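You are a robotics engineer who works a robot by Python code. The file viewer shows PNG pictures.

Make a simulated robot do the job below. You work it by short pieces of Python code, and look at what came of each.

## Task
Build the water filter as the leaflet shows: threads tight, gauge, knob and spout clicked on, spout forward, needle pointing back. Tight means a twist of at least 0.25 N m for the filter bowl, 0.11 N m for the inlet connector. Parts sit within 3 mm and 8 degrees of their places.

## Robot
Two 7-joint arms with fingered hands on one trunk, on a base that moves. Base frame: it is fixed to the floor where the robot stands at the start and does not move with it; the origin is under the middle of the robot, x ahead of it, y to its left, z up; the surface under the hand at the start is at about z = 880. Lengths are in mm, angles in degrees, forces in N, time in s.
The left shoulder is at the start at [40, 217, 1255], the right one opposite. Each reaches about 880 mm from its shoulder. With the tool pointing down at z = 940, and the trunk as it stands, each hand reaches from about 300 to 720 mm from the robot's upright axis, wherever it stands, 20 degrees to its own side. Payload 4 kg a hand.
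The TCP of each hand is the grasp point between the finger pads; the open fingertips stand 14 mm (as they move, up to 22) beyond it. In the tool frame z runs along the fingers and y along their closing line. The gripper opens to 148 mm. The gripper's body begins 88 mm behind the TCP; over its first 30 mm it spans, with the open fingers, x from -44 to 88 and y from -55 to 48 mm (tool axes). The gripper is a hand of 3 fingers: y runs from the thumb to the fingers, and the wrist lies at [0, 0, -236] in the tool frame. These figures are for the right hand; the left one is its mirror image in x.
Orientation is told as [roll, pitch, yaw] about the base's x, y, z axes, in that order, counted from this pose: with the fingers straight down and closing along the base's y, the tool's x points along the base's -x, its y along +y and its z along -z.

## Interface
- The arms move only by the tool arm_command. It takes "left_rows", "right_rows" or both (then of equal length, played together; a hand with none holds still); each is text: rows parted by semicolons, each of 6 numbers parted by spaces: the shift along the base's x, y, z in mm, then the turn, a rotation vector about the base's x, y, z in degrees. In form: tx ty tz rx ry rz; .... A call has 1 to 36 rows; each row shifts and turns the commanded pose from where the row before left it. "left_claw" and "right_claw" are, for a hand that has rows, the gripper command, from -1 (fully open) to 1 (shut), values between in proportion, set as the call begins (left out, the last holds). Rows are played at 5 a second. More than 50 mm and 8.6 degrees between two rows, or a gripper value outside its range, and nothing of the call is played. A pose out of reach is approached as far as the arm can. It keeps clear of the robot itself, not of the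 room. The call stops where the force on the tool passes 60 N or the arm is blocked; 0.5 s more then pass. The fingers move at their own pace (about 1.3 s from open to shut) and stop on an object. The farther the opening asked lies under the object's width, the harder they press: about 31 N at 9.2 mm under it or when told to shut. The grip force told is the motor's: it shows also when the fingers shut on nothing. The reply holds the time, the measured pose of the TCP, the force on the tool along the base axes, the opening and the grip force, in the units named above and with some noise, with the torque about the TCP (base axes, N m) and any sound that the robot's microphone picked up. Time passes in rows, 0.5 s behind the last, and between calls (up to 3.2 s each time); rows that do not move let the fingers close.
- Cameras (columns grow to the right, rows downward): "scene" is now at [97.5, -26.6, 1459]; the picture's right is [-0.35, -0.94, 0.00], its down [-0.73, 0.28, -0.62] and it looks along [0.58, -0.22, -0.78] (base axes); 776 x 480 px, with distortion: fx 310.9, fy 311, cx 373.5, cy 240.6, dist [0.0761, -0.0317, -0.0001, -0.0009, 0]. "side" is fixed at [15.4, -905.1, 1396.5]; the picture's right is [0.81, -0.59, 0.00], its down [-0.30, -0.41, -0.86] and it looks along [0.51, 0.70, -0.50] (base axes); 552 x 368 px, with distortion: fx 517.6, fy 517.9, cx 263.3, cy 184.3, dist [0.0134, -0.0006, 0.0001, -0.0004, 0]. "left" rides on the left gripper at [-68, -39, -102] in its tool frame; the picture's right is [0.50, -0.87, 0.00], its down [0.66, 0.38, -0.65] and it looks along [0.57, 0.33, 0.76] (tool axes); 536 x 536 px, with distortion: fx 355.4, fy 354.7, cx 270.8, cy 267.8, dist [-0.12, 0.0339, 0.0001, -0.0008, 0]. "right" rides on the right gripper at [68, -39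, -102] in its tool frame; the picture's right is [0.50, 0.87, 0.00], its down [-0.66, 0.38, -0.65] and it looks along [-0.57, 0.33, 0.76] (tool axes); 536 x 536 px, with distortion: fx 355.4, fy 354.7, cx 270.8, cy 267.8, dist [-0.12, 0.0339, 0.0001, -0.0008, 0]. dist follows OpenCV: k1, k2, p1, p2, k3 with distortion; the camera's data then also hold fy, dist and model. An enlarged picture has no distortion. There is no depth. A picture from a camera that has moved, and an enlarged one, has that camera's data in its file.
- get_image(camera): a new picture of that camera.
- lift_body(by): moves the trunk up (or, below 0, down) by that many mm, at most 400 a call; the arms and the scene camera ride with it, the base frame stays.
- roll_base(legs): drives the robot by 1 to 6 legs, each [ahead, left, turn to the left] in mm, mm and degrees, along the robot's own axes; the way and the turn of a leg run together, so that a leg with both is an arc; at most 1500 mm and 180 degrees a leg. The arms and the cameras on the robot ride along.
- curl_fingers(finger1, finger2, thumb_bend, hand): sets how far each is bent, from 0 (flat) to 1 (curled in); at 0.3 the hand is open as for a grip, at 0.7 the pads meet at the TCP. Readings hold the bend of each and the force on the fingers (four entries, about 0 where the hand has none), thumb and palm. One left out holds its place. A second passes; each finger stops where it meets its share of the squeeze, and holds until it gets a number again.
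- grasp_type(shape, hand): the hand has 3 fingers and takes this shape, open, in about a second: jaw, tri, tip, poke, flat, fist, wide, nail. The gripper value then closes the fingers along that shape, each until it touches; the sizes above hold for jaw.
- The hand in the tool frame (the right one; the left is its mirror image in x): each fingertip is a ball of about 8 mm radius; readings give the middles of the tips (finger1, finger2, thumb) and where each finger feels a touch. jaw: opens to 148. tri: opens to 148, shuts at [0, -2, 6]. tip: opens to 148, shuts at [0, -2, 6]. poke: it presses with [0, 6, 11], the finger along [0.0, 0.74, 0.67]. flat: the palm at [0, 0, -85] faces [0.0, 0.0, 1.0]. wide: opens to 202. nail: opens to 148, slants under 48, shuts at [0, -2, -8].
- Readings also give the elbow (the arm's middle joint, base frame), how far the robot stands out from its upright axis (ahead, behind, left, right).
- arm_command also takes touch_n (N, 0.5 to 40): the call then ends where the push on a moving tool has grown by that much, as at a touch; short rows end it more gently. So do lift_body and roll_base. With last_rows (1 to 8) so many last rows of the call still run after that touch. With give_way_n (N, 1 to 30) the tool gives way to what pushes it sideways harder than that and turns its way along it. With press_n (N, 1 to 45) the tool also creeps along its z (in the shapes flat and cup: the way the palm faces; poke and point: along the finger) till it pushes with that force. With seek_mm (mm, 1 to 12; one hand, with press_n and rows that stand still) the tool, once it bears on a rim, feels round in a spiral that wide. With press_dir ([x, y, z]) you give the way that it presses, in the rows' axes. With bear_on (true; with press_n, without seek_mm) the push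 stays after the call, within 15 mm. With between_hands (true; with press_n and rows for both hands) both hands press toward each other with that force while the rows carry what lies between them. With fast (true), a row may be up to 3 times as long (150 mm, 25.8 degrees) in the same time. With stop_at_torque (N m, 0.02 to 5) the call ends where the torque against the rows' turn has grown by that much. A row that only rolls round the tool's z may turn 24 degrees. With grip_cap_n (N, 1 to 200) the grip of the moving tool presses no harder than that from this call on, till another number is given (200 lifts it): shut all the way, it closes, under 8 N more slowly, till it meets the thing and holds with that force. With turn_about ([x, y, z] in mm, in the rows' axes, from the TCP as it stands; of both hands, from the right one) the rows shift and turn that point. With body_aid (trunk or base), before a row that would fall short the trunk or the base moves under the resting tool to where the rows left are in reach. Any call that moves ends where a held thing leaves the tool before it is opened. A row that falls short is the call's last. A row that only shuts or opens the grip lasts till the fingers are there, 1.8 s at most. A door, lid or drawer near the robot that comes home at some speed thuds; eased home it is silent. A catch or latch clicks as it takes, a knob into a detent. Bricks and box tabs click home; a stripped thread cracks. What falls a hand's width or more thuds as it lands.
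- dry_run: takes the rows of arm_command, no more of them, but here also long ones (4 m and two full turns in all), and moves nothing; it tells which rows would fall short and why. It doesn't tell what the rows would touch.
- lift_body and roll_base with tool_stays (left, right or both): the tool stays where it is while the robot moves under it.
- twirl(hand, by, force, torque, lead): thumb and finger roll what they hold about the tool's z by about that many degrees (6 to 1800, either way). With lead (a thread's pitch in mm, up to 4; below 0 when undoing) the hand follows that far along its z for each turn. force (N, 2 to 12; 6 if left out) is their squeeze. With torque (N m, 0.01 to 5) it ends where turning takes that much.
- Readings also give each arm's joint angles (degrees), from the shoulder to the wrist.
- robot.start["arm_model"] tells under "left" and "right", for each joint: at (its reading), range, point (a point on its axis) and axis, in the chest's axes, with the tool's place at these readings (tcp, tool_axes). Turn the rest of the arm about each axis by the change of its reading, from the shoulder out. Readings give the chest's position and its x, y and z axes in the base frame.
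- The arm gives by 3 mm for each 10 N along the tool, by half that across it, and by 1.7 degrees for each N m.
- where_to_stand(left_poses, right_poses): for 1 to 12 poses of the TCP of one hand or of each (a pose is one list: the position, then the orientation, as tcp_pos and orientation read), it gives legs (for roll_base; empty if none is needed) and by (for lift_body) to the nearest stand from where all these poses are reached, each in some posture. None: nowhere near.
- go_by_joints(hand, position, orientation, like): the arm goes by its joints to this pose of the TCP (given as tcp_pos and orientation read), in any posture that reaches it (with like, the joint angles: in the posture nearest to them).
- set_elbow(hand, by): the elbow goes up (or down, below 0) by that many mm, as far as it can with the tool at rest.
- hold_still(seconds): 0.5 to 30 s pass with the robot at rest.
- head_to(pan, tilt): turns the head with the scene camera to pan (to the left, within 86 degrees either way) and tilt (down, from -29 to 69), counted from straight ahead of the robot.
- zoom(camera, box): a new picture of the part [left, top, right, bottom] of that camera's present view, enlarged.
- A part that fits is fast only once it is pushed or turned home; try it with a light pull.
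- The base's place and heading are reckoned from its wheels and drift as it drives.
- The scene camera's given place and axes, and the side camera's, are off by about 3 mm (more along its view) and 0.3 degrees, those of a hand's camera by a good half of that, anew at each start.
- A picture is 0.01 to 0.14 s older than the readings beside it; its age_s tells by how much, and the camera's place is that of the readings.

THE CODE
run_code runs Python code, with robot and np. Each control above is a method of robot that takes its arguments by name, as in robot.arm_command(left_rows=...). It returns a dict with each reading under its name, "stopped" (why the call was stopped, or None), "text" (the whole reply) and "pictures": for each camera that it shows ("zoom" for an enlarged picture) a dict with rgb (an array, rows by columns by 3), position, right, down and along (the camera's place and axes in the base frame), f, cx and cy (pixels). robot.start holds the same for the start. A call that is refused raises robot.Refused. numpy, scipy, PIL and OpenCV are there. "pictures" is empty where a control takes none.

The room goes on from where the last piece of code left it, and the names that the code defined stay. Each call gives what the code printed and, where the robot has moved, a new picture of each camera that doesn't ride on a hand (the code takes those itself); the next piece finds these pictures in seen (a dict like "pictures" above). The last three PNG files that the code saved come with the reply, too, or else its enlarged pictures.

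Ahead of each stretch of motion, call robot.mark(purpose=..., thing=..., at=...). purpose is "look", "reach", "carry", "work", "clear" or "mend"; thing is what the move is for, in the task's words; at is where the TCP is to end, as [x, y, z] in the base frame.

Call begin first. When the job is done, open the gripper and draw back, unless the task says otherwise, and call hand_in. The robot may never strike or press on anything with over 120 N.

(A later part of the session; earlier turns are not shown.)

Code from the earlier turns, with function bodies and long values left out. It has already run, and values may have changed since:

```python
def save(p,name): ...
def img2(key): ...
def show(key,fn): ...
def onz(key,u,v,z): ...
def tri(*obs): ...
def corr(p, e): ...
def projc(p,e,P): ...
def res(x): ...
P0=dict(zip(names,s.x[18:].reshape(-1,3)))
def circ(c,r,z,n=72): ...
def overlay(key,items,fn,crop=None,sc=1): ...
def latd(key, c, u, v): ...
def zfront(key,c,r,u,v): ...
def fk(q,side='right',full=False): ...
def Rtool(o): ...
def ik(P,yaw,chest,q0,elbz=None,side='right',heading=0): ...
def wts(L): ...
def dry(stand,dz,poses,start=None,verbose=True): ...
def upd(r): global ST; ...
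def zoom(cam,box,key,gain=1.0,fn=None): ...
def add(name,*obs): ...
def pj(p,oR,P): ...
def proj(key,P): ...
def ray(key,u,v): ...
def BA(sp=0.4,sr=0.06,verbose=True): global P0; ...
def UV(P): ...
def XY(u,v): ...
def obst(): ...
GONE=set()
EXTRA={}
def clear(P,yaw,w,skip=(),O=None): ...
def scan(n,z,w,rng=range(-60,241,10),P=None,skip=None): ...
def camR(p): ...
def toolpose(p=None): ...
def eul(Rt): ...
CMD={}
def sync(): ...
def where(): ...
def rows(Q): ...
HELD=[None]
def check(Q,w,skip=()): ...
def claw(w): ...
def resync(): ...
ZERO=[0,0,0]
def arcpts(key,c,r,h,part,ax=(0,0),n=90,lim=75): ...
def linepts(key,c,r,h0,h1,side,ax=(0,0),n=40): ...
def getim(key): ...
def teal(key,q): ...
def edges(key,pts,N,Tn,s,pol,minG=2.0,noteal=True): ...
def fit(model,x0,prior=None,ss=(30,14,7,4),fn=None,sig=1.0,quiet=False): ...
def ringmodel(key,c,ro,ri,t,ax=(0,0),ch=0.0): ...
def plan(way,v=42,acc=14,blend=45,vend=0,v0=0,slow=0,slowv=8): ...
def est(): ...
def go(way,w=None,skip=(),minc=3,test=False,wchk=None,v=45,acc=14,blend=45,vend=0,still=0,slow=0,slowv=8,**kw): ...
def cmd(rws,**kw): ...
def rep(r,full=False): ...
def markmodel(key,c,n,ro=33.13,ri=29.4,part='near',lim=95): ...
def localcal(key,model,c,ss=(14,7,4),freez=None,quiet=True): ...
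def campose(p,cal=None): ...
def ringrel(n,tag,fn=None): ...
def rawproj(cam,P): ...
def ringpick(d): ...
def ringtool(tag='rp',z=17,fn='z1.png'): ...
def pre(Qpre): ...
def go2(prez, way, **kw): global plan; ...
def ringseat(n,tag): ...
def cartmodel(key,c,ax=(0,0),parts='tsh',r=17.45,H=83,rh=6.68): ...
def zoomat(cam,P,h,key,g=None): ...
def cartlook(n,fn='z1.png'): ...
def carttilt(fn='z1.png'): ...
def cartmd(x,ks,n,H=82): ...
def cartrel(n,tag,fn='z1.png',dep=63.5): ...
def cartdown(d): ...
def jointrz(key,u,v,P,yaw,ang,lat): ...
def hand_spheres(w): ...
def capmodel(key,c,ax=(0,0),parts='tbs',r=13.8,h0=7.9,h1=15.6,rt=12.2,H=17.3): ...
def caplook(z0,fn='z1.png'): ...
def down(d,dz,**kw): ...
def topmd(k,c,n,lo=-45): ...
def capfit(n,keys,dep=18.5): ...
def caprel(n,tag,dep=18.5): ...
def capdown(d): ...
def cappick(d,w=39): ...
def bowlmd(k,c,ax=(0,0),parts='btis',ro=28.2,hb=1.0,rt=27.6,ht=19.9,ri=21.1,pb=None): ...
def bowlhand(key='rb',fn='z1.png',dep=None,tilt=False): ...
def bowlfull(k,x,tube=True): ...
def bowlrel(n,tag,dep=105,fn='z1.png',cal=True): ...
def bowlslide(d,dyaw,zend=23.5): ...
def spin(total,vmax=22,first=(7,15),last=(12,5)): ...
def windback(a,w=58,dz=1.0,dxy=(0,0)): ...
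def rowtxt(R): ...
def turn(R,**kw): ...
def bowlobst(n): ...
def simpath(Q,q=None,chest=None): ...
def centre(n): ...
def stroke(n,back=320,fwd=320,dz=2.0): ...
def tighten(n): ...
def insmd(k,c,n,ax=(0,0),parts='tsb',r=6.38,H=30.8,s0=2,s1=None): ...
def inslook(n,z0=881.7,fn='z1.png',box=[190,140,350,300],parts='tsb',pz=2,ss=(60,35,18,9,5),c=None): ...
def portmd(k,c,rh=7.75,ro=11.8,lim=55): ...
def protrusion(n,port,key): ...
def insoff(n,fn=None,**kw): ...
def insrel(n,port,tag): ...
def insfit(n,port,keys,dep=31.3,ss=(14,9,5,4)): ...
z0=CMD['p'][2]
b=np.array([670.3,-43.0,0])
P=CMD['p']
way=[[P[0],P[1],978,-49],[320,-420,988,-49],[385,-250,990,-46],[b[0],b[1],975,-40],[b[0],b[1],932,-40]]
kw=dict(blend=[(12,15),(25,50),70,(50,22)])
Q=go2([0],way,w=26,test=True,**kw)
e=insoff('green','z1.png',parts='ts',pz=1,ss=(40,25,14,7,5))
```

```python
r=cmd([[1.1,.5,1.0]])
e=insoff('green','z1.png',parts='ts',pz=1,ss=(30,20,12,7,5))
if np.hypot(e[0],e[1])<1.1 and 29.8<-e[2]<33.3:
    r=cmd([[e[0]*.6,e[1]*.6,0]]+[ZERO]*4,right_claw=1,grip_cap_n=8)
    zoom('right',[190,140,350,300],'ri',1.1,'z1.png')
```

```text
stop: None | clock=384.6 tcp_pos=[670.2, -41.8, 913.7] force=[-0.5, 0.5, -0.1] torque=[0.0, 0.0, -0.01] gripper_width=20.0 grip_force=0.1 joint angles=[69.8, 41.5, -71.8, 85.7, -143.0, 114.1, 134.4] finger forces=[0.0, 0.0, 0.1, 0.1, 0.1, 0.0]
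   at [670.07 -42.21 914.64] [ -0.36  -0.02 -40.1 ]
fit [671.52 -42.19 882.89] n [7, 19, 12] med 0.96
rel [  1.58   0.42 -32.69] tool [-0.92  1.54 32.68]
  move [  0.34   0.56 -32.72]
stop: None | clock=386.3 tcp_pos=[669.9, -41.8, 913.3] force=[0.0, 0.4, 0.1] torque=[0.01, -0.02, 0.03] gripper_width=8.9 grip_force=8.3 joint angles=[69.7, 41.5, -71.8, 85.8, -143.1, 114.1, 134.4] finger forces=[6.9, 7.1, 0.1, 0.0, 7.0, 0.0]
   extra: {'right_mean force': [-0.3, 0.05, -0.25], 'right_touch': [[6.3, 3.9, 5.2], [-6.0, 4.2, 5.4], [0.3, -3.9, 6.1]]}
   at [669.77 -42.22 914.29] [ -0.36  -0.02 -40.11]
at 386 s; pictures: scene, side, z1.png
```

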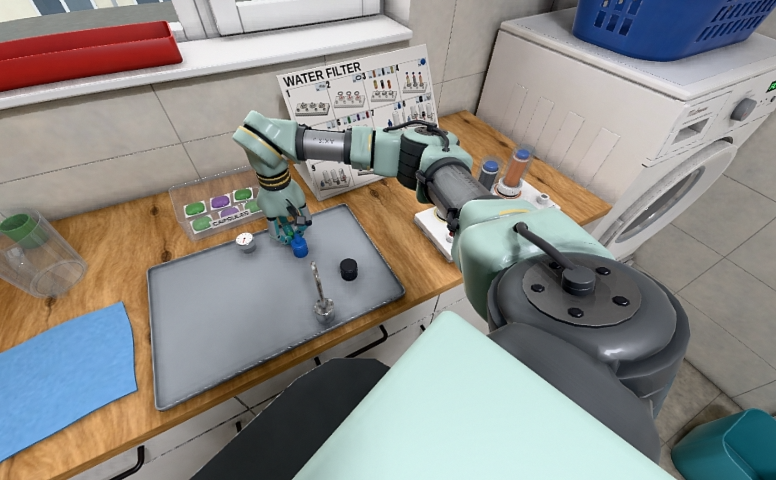

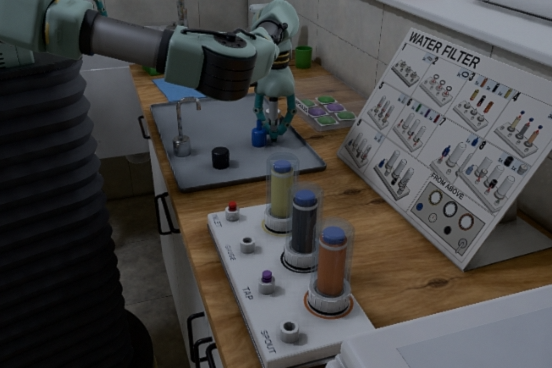

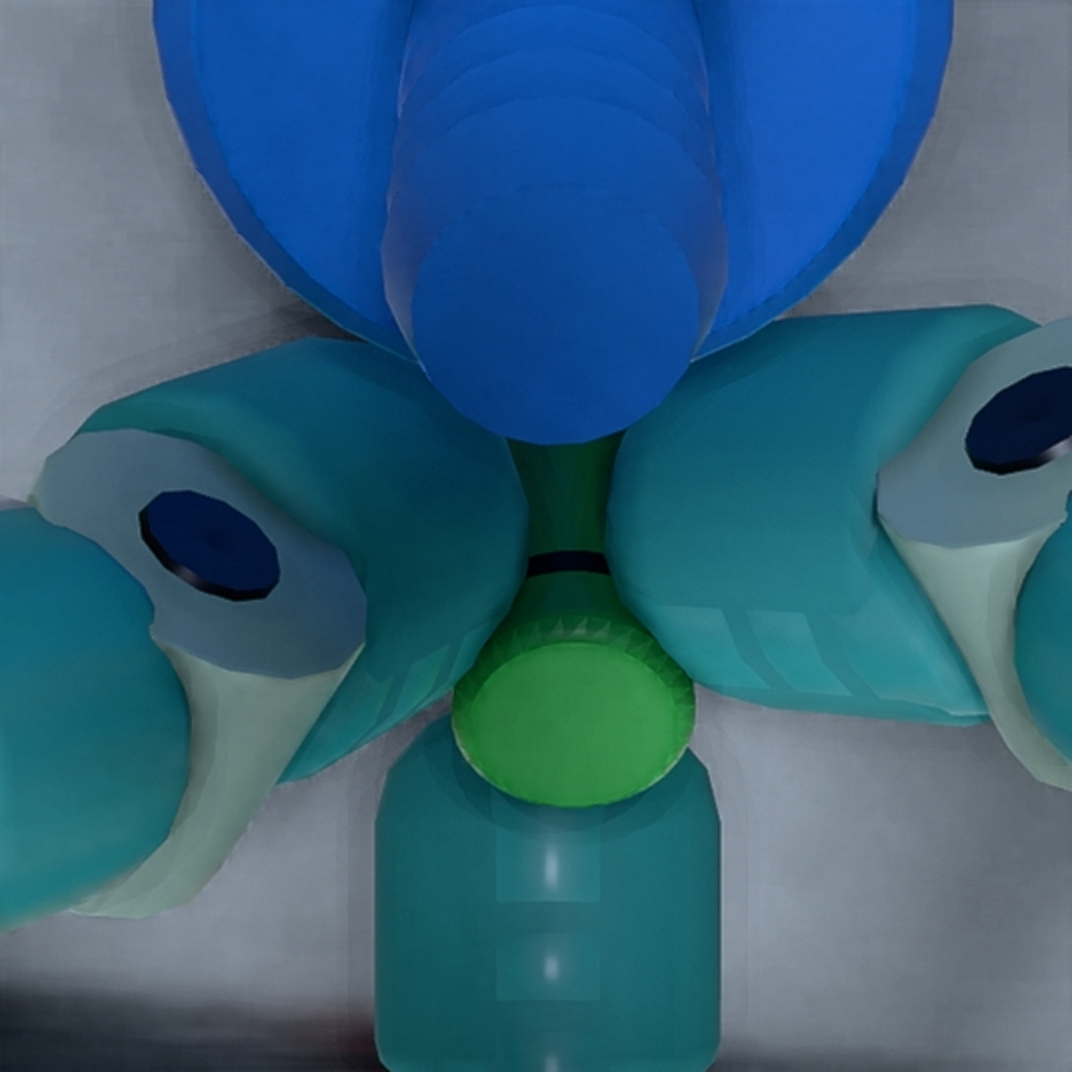

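```python
zoom('scene',[0,0,776,480],'sAll',1.0,'z1.png');zoom('side',[0,0,552,368],'dAll',1.8,'z2.png')
for p in [(926,224),(1224,420)]: print('counter',np.round(UV(onz('sAll',*p,880))))
for z in (1000,1050,1100,1150):
    print(z,[np.round(UV(onz('sAll',*p,z))) for p in [(1003,47),(1335,152)]],[np.round(UV(onz('dAll',*p,z))) for p in [(690,685),(1100,575)]])
print(UV(P0['spoutP']))
```

```text
counter [ 972. -595.  880.]
counter [ 376. -610.  880.]
1000 [array([ 1392., -1119.,  1000.]), array([  676., -1210.,  1000.])] [array([ 489., -524., 1000.]), array([ 747., -520., 1000.])]
1050 [array([1251., -968., 1050.]), array([  615., -1049.,  1050.])] [array([ 465., -566., 1050.]), array([ 691., -562., 1050.])]
1100 [array([1110., -817., 1100.]), array([ 554., -888., 1100.])] [array([ 441., -607., 1100.]), array([ 634., -604., 1100.])]
1150 [array([ 968., -665., 1150.]), array([ 494., -726., 1150.])] [array([ 418., -648., 1150.]), array([ 578., -646., 1150.])]
[ 468.35 -423.75  928.53]
at 386 s; pictures: z1.png, z2.png
```

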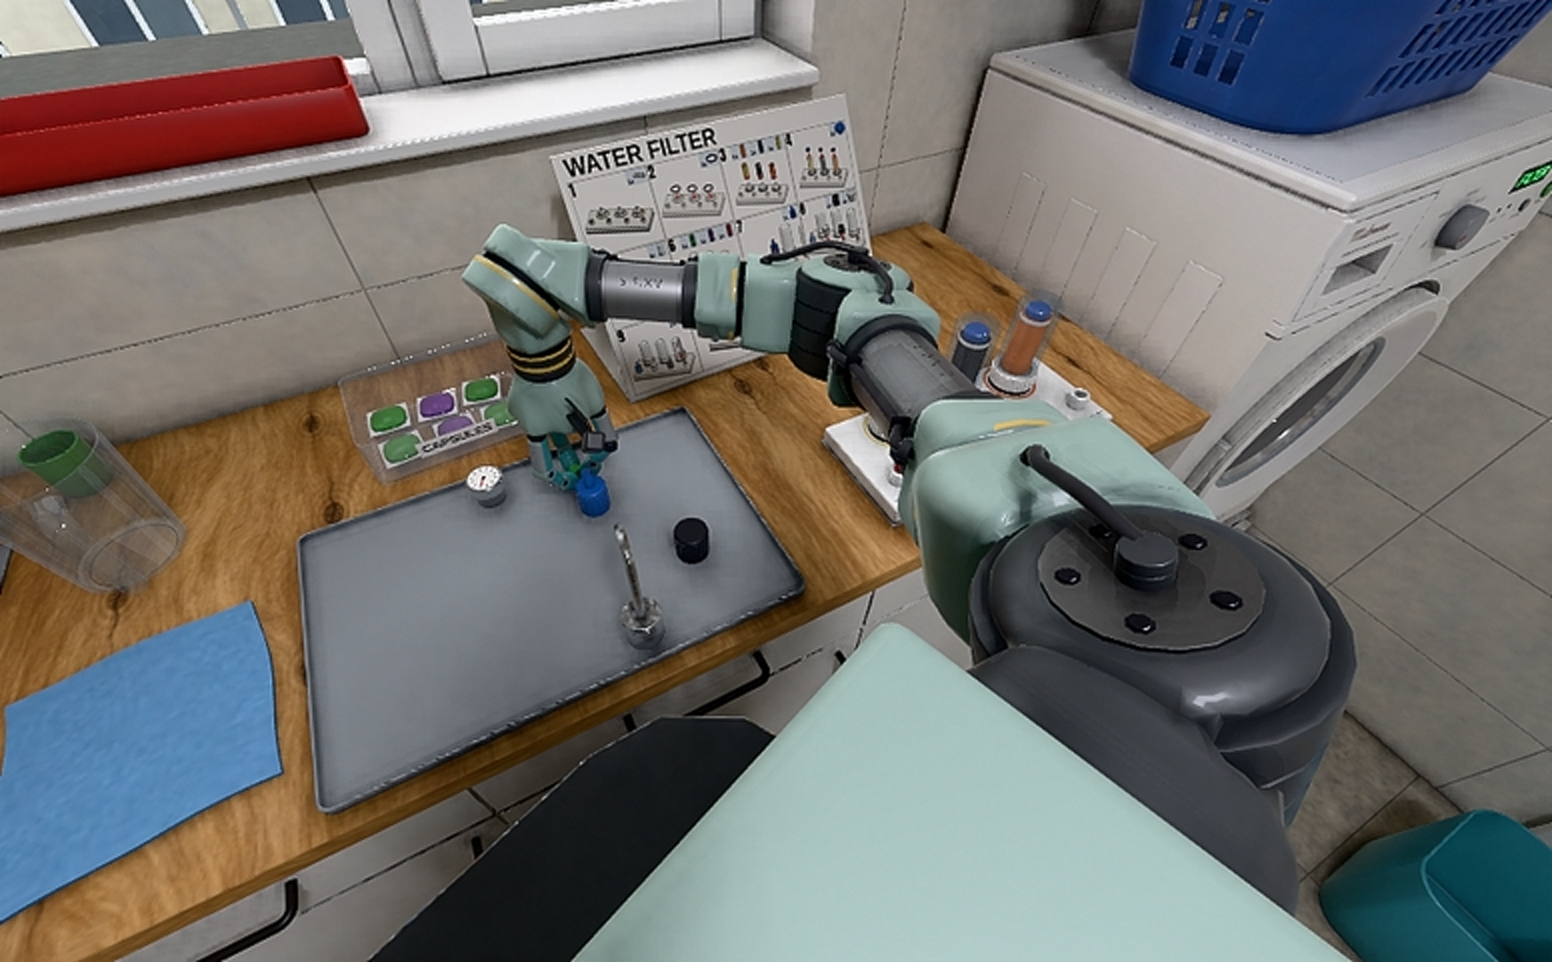

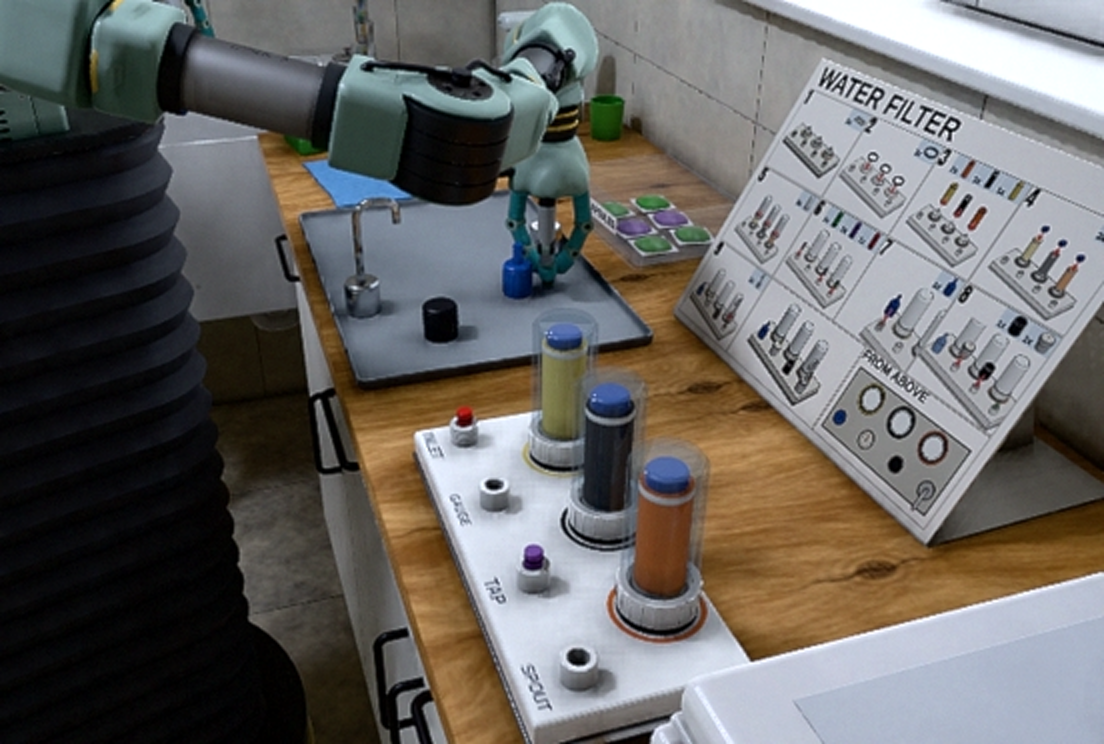

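```python
GONE.add('green');HELD[0]=(6.6,32)
P=CMD['p'];m=P0['spoutP']
way=[[P[0]+3,P[1]-3,988,-41],[385,-250,995,-55],[290,-505,992,-70],[m[0]-2,m[1],982,-72],[m[0],m[1],966,-72]]
kw=dict(blend=[(30,40),70,(60,25),(20,12)],skip=('spoutP',))
Q=go2([2,5],way,test=True,**kw);print(np.round(Q));print(check(Q[6:],10,('spoutP',)))
robot.mark(purpose='carry',thing='green insert',at=[m[0],m[1],944])
r=go2([2,5],way,minc=5,**kw)
zoom('right',[190,120,350,280],'r77',1.0,'z1.png');zoomat('side',m+[0,0,8],32,'d77');show('d77','z2.png')
d=insfit('green','spoutP',['r77','d77'],ss=(26,16,9,5,4))
```

```text
rows 22 clear (6.6, 'conn', array([670., -42., 915., -40.])) every row is in reach
[[ 670.  -42.  914.  -40.]
 [ 670.  -42.  916.  -40.]
 [ 670.  -42.  921.  -40.]
 [ 670.  -43.  934.  -40.]
 [ 671.  -44.  961.  -41.]
 [ 651.  -61.  988.  -42.]
 [ 615.  -86.  989.  -44.]
 [ 579. -112.  990.  -46.]
 [ 543. -138.  991.  -47.]
 [ 507. -163.  992.  -49.]
 [ 471. -189.  993.  -51.]
 [ 435. -215.  994.  -53.]
 [ 402. -245.  994.  -55.]
 [ 377. -281.  994.  -57.]
 [ 358. -321.  994.  -59.]
 [ 343. -363.  994.  -62.]
 [ 327. -404.  993.  -64.]
 [ 312. -446.  993.  -67.]
 [ 299. -487.  991.  -69.]
 [ 298. -521.  988.  -71.]
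 [ 307. -542.  982.  -72.]
 [ 312. -549.  971.  -72.]
 [ 312. -549.  966.  -72.]]
(18.4, 'Ycart', array([ 365., -308.,  994.,  -58.]))
rows 22 clear (6.6, 'conn', array([670., -42., 915., -40.])) every row is in reach
stop: None | clock=391.3 tcp_pos=[312.4, -549.2, 966.0] force=[-0.1, -0.5, 0.6] torque=[-0.02, 0.01, -0.01] gripper_width=8.9 grip_force=8.1 joint angles=[57.5, 102.2, -78.2, 62.4, -101.3, 90.2, 94.8] finger forces=[6.4, 7.0, 0.0, 0.1, 6.2, 0.0]
   extra: {'right_touch': [[6.6, 4.4, 5.1], [-6.3, 3.1, 4.9], [-0.1, -5.4, 6.0]]}
   est [ 312.45 -549.83  966.02] aim [ 312.37 -548.94  966.    -72.  ] [ -0.42   0.04 -71.96]
r77 [ 1.09 -2.46  0.  ] d77 [ 0.01 -0.67  0.  ] 
fit [ 313.97 -549.08  934.18] n [30, 30, 30, 0] med 0.35
guess [-0.3  -0.86  6.23] offset [ 1.6  -0.15  5.65]
at 391 s; pictures: scene, side, z1.png, z2.png
```

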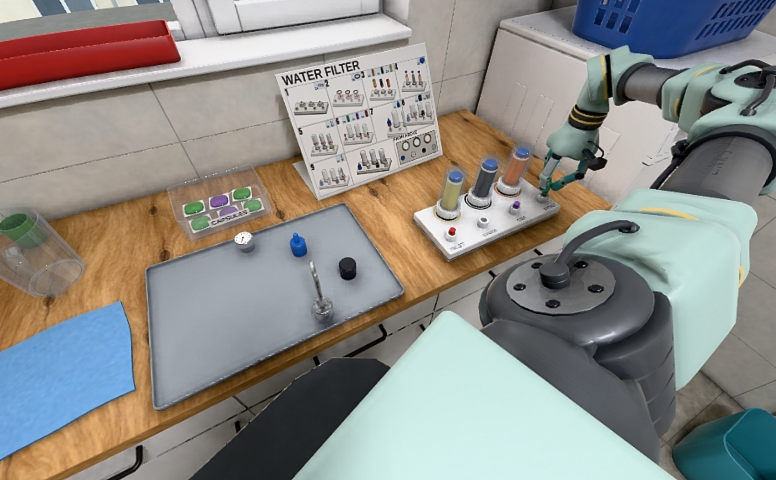

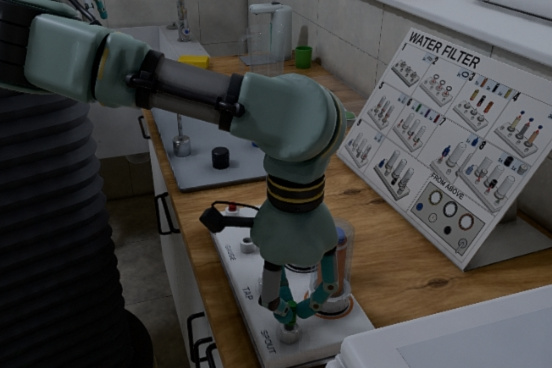

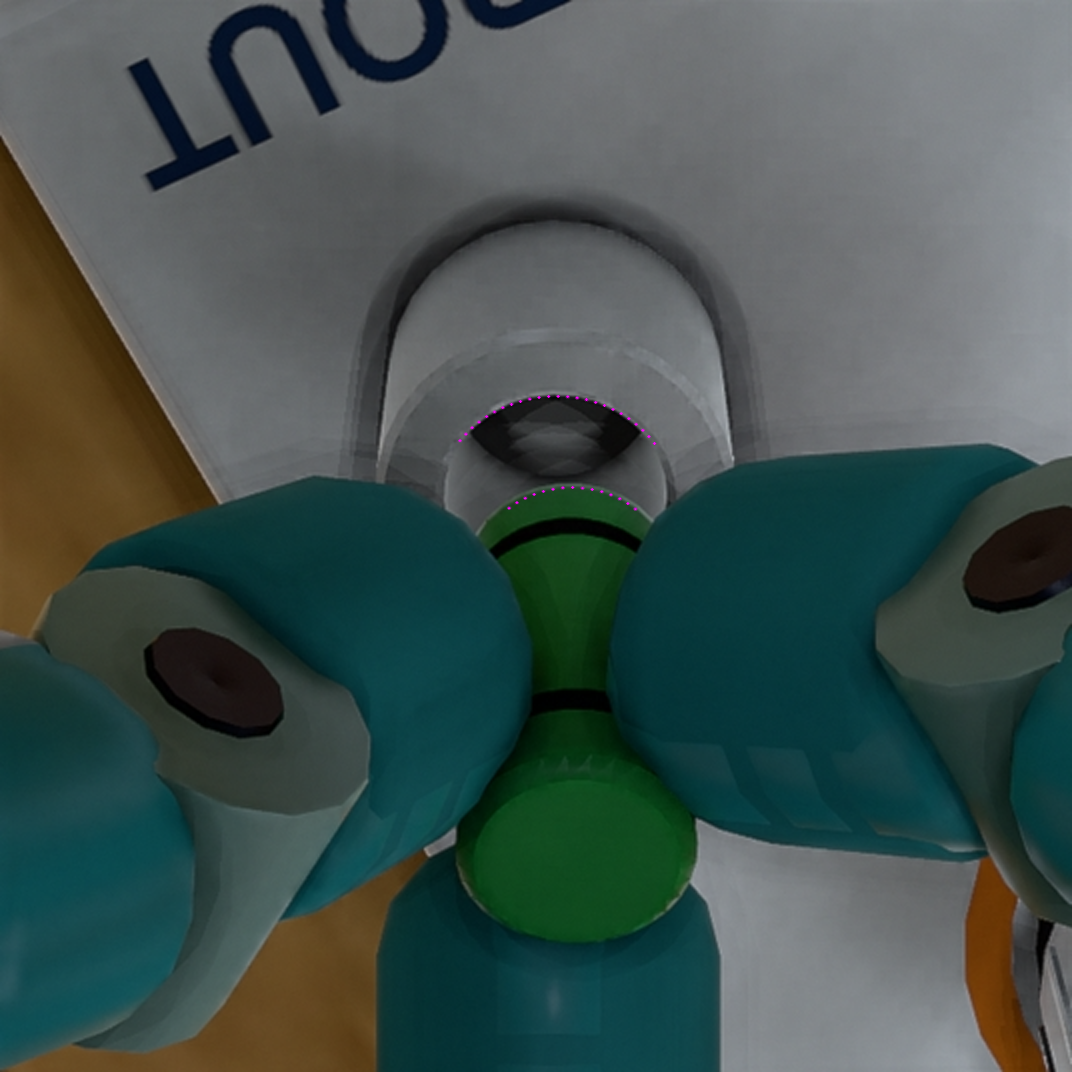

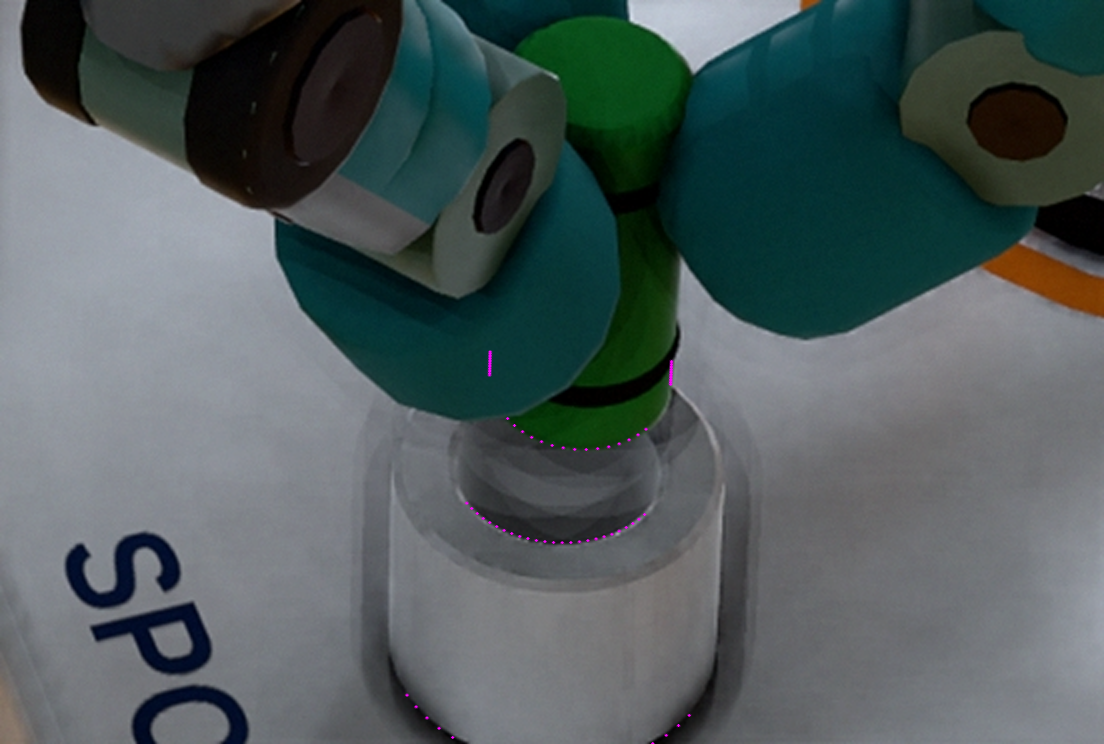

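```python
z0=CMD['p'][2]
r=cmd([[-1.0,.1,-1.0],[-.5,0,-2.2]]+[[0,0,-2.8]]+[[0,0,-4.2]]*3+[[0,0,-1.5]]*5,touch_n=3.5)
print('went down',z0-CMD['p'][2])
zoom('right',[190,120,350,280],'r78',1.0,'z1.png')
zoomat('scene',P0['conn']-[0,0,25],30,'sC');show('sC','z2.png');zoomat('side',P0['conn']-[0,0,28],30,'dC');show('dC','z3.png')
```

```text
stop: stopped in row 10 (right hand): the force on the tool changed by as much as was asked; the commanded pose now lies on the row's line, as far along as the tool got | clock=393.8 tcp_pos=[311.9, -548.8, 944.7] force=[0.1, 0.0, -0.1] torque=[0.03, 0.0, -0.02] gripper_width=10.0 grip_force=7.7 joint angles=[57.7, 101.3, -82.4, 62.0, -97.6, 85.5, 96.1] finger forces=[7.9, 8.2, 0.0, 0.1, 6.5, 0.0]
   extra: {'right_touch': [[6.3, 3.6, 4.7], [-6.5, 4.4, 5.5], [-0.1, -5.1, 5.1]], 'stopped in row 10 (right hand)': "the force on the tool changed by as much as was asked; the commanded pose now lies on the row's line, as far along as the tool got"}
   at [ 311.5  -549.37  944.61] [ -0.41  -0.08 -71.94]
went down 21.41212776001987
at 394 s; pictures: scene, side, z1.png, z2.png, z3.png
```

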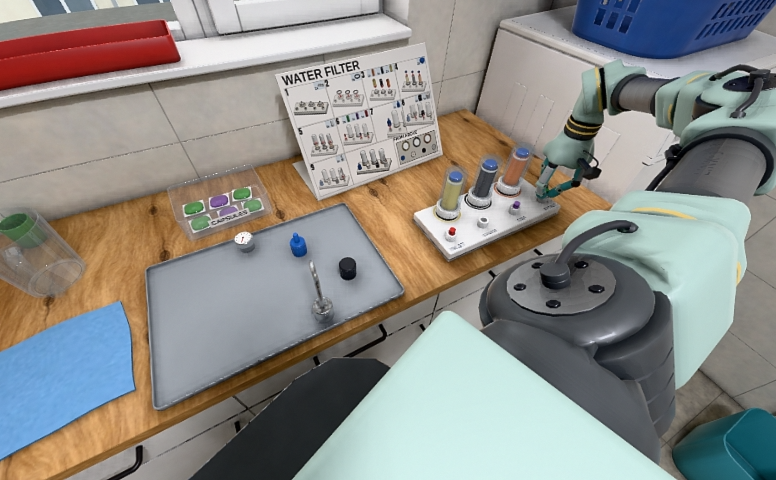

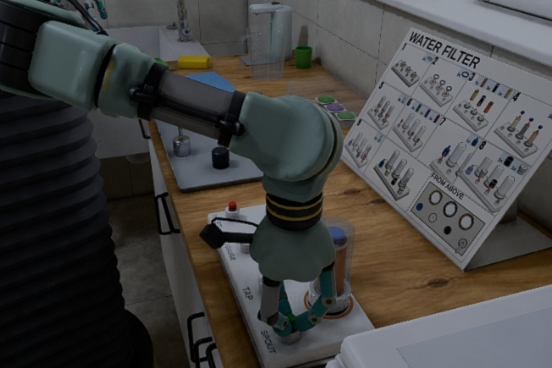

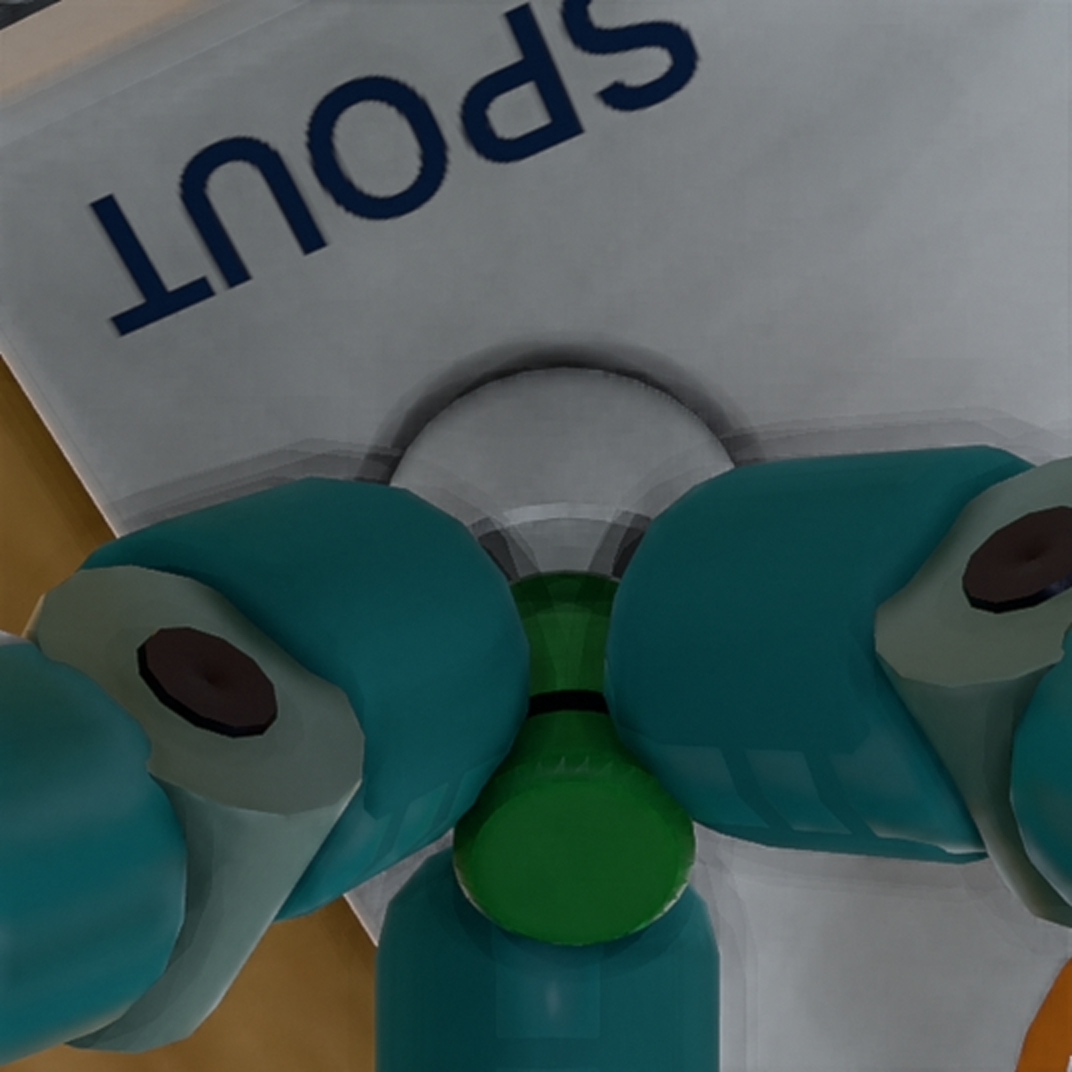

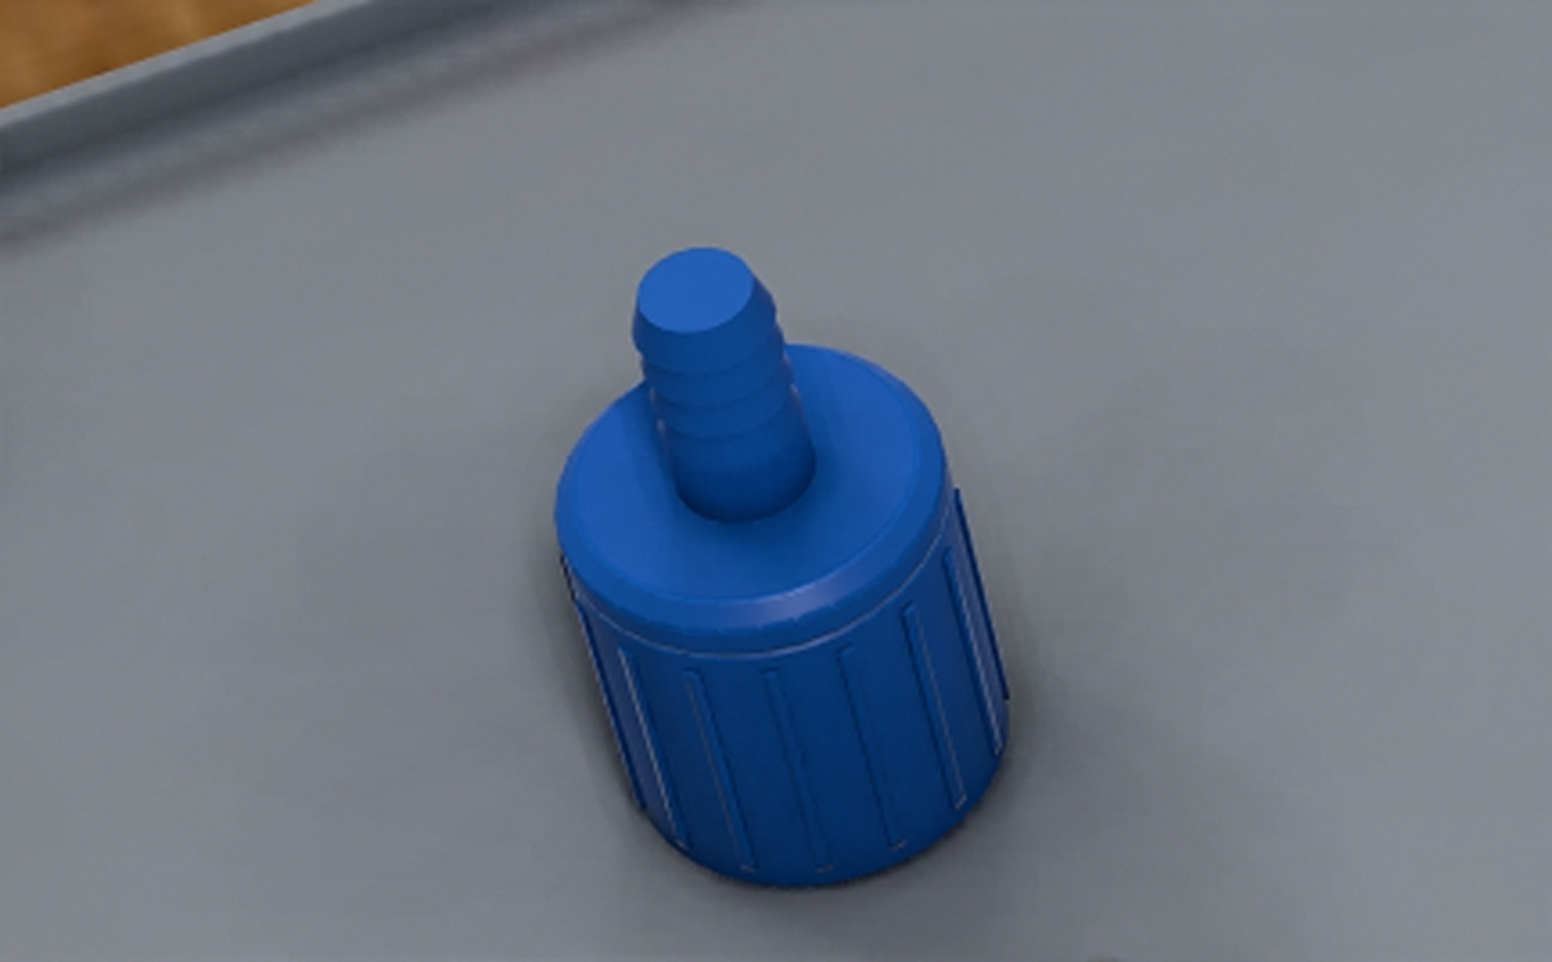

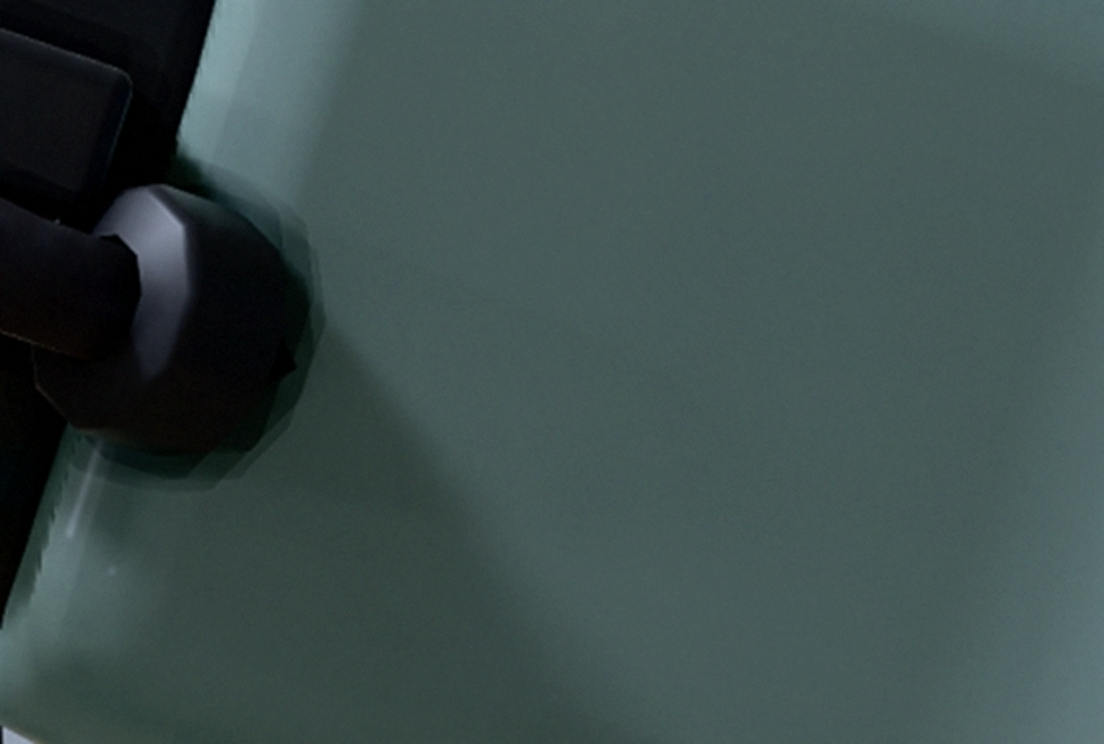

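```python
BP=(1,0.45,-0.7)
def connmd(k,c,ax=(0,0),parts='bstp',r=16.8,H=36.0,HB=60.5,rb=4.7,s0=3,s1=28):
    M=[]
    if 'b' in parts: M.append((k,arcpts(k,c,r-.1,0.7,'near',ax,n=50,lim=70),BP))
    if 's' in parts: M+=[(k,linepts(k,c,r+.2,s0,s1,s,ax,n=24),BP) for s in (1,-1)]
    if 't' in parts: M+=[(k,arcpts(k,c,r-.9,H-.6,p,ax,n=16),BP) for p in [(120,150),(210,240)]]
    if 'p' in parts: M.append((k,arcpts(k,c,rb,HB,'far',ax,n=24,lim=50),BP))
    return M
c=P0['conn']
x=fit(lambda x:connmd('sC',[x[0],x[1],881.8],r=x[2],H=x[3],HB=x[4]),[c[0],c[1],16.8,36,60.5],ss=(30,14,7,4),fn='z1.png')
for w in (30,40): scan('inlet',950,w,range(-62,27,4),skip=('inlet','redI'))
scan('conn',914,50,range(-60,41,10))
print([k for k in robot.start.keys()])
```

```text
fit [632.18 -35.99  16.37  36.87  60.21] n [50, 24, 24, 16, 16, 24] med 0.52
inlet -62:2Yct -58:4Yct -54:7Yct -50:10Yct -46:13Yct -42:17Yct -38:20Yct -34:22Yct -30:21Yct -26:21Yct -22:20Yct -18:20Yct -14:20Yct -10:21Yct -6:21Yct -2:21Yct 2:17Yct 6:14Yct 10:10Yct 14:7Yct 18:4Yct 22:1Yct 26:-2Yct
inlet -62:-1Yct -58:2Yct -54:5Yct -50:9Yct -46:12Yct -42:16Yct -38:20Yct -34:22Yct -30:21Yct -26:21Yct -22:20Yct -18:20Yct -14:20Yct -10:21Yct -6:21Yct -2:21Yct 2:17Yct 6:13Yct 10:9Yct 14:6Yct 18:2Yct 22:-1Yct 26:-4Yct
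conn -60:29spB -50:25spB -40:28spB -30:37spB -20:49spB -10:48gae 0:45gae 10:44gae 20:46gae 30:50gae 40:52knb
['stopped', 'text', 'clock', 'left_tcp_pos', 'left_orientation', 'left_force', 'left_torque', 'left_gripper_width', 'left_grip_force', 'left_shape', 'left_bend', 'left_finger forces', 'left_fingertips', 'left_joint angles', 'left_elbow', 'right_tcp_pos', 'right_orientation', 'right_force', 'right_torque', 'right_gripper_width', 'right_grip_force', 'right_shape', 'right_bend', 'right_finger forces', 'right_fingertips', 'right_joint angles', 'right_elbow', 'trunk travel left (down, up)', 'robot x, y, heading', 'stands out', 'chest position', 'chest axes', 'head pan, tilt', 'pictures', 'arm_model']
at 394 s; pictures: z1.png
```

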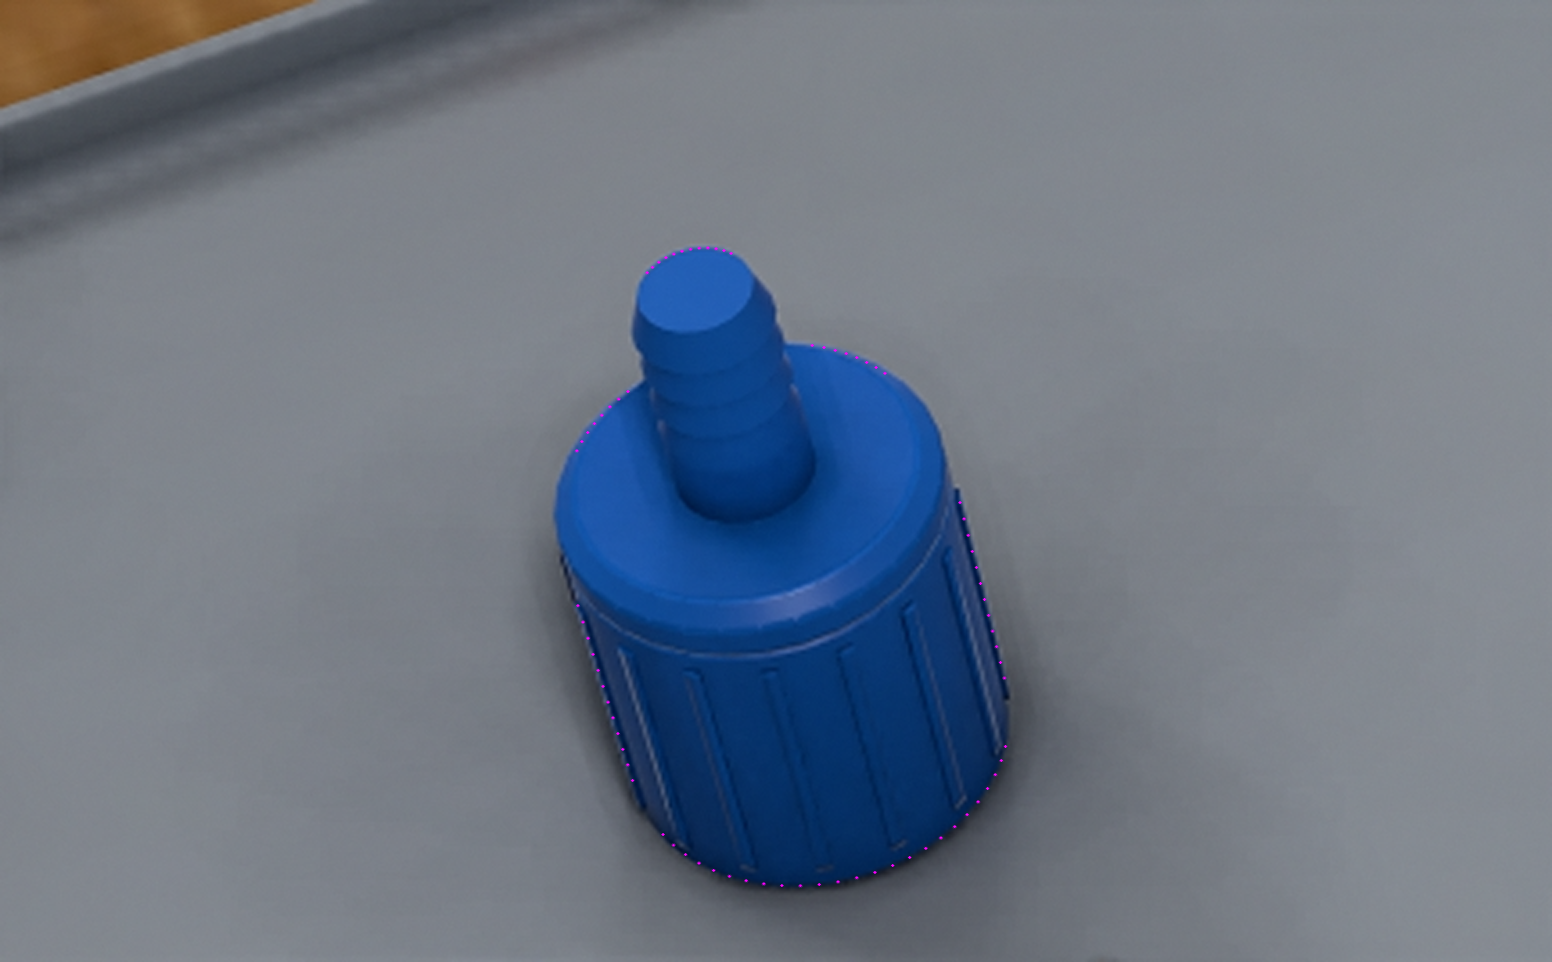

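```python
def connmd(k,c,ax=(0,0),parts='bstp',r=16.37,H=36.87,HB=60.2,rb=4.7,s0=3,s1=28):
    M=[]
    if 'b' in parts: M.append((k,arcpts(k,c,r-.1,0.7,'near',ax,n=50,lim=70 if k[0]!='r' else 50),BP))
    if 's' in parts: M+=[(k,linepts(k,c,r+.2,s0,s1,s,ax,n=24),BP) for s in (1,-1)]
    if 't' in parts: M+=[(k,arcpts(k,c,r-.9,H-.6,p,ax,n=16),BP) for p in [(120,150),(210,240)]]
    if 'p' in parts: M.append((k,arcpts(k,c,rb,HB,'far',ax,n=24,lim=50),BP))
    return M
HELD[0]=None;EXTRA['grnI']=[(P0['spoutP'],6.6,941)]
b=np.array([631.9,-36.3,0]);P=CMD['p']
way=[[P[0],P[1],976,-72],[283,-500,988,-68],[375,-245,990,-35],[b[0],b[1],982,4],[b[0],b[1],914,5]]
kw=dict(blend=[(12,15),(25,50),70,(50,35)])
Q=go2([0],way,w=49,test=True,**kw);print(np.round(Q));print(check(Q[3:-4],49))
robot.mark(purpose='reach',thing='inlet connector',at=[b[0],b[1],914])
r=go2([0],way,w=49,**kw)
def connoff(fn='z1.png',z0=881.8,ss=(45,25,12,7,4)):
    zoom('right',[150,110,390,350],'rc',1.1);P,Rt=toolpose();dep=CMD['p'][2]-z0
    x=fit(lambda x:connmd('rc',x[:3],parts='bstp'),P+Rt@[-1,.7,dep],prior=[1e3,1e3,2],ss=ss,fn=fn)
    t=Rt.T@(x-P);e=Rt@(t-[-.9,.7,0]);print('tool',t,'move',e);return e
e=connoff()
zoomat('side',P0['spoutP']+[0,0,6],32,'d79');show('d79','z2.png');protrusion('green','spoutP','d79')
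```

```text
rows 21 clear (6.3, 'conn', array([632., -36., 924.,   5.])) every row is in reach
[[ 311. -549.  945.  -72.]
 [ 311. -549.  945.  -72.]
 [ 311. -549.  954.  -72.]
 [ 308. -544.  976.  -72.]
 [ 292. -512.  985.  -69.]
 [ 295. -467.  988.  -64.]
 [ 310. -425.  989.  -58.]
 [ 325. -383.  989.  -53.]
 [ 341. -340.  989.  -47.]
 [ 356. -298.  990.  -42.]
 [ 377. -259.  990.  -36.]
 [ 405. -223.  989.  -31.]
 [ 438. -193.  988.  -25.]
 [ 473. -165.  987.  -20.]
 [ 508. -137.  986.  -15.]
 [ 543. -108.  985.   -9.]
 [ 578.  -80.  984.   -4.]
 [ 612.  -53.  980.    1.]
 [ 631.  -37.  958.    4.]
 [ 632.  -36.  934.    5.]
 [ 632.  -36.  919.    5.]
 [ 632.  -36.  914.    5.]]
(16.7, 'Ycart', array([ 351., -313.,  989.,  -44.]))
rows 21 clear (6.3, 'conn', array([632., -36., 924.,   5.])) every row is in reach
stop: None | clock=399.4 tcp_pos=[632.0, -35.9, 914.7] force=[0.8, -0.5, 0.1] torque=[0.01, 0.01, -0.02] gripper_width=49.7 grip_force=0.1 joint angles=[67.5, 45.1, -70.4, 96.5, -144.3, 116.6, 94.7] finger forces=[0.0, 0.0, 0.1, 0.1, 0.1, 0.0]
   est [631.88 -35.87 914.55] aim [631.9 -36.3 914.    5. ] [-0.19  0.2   4.83]
fit [632.58 -33.89 882.05] n [46, 22, 24, 16, 16, 0] med 0.46
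tool [-1.07  1.56 32.87] move [ -0.01   0.76 -32.88]
fit [ 0.13 11.86] n [30, 23, 24] med 0.8
protrudes 11.856654174090776
at 399 s; pictures: scene, side, z1.png, z2.png
```

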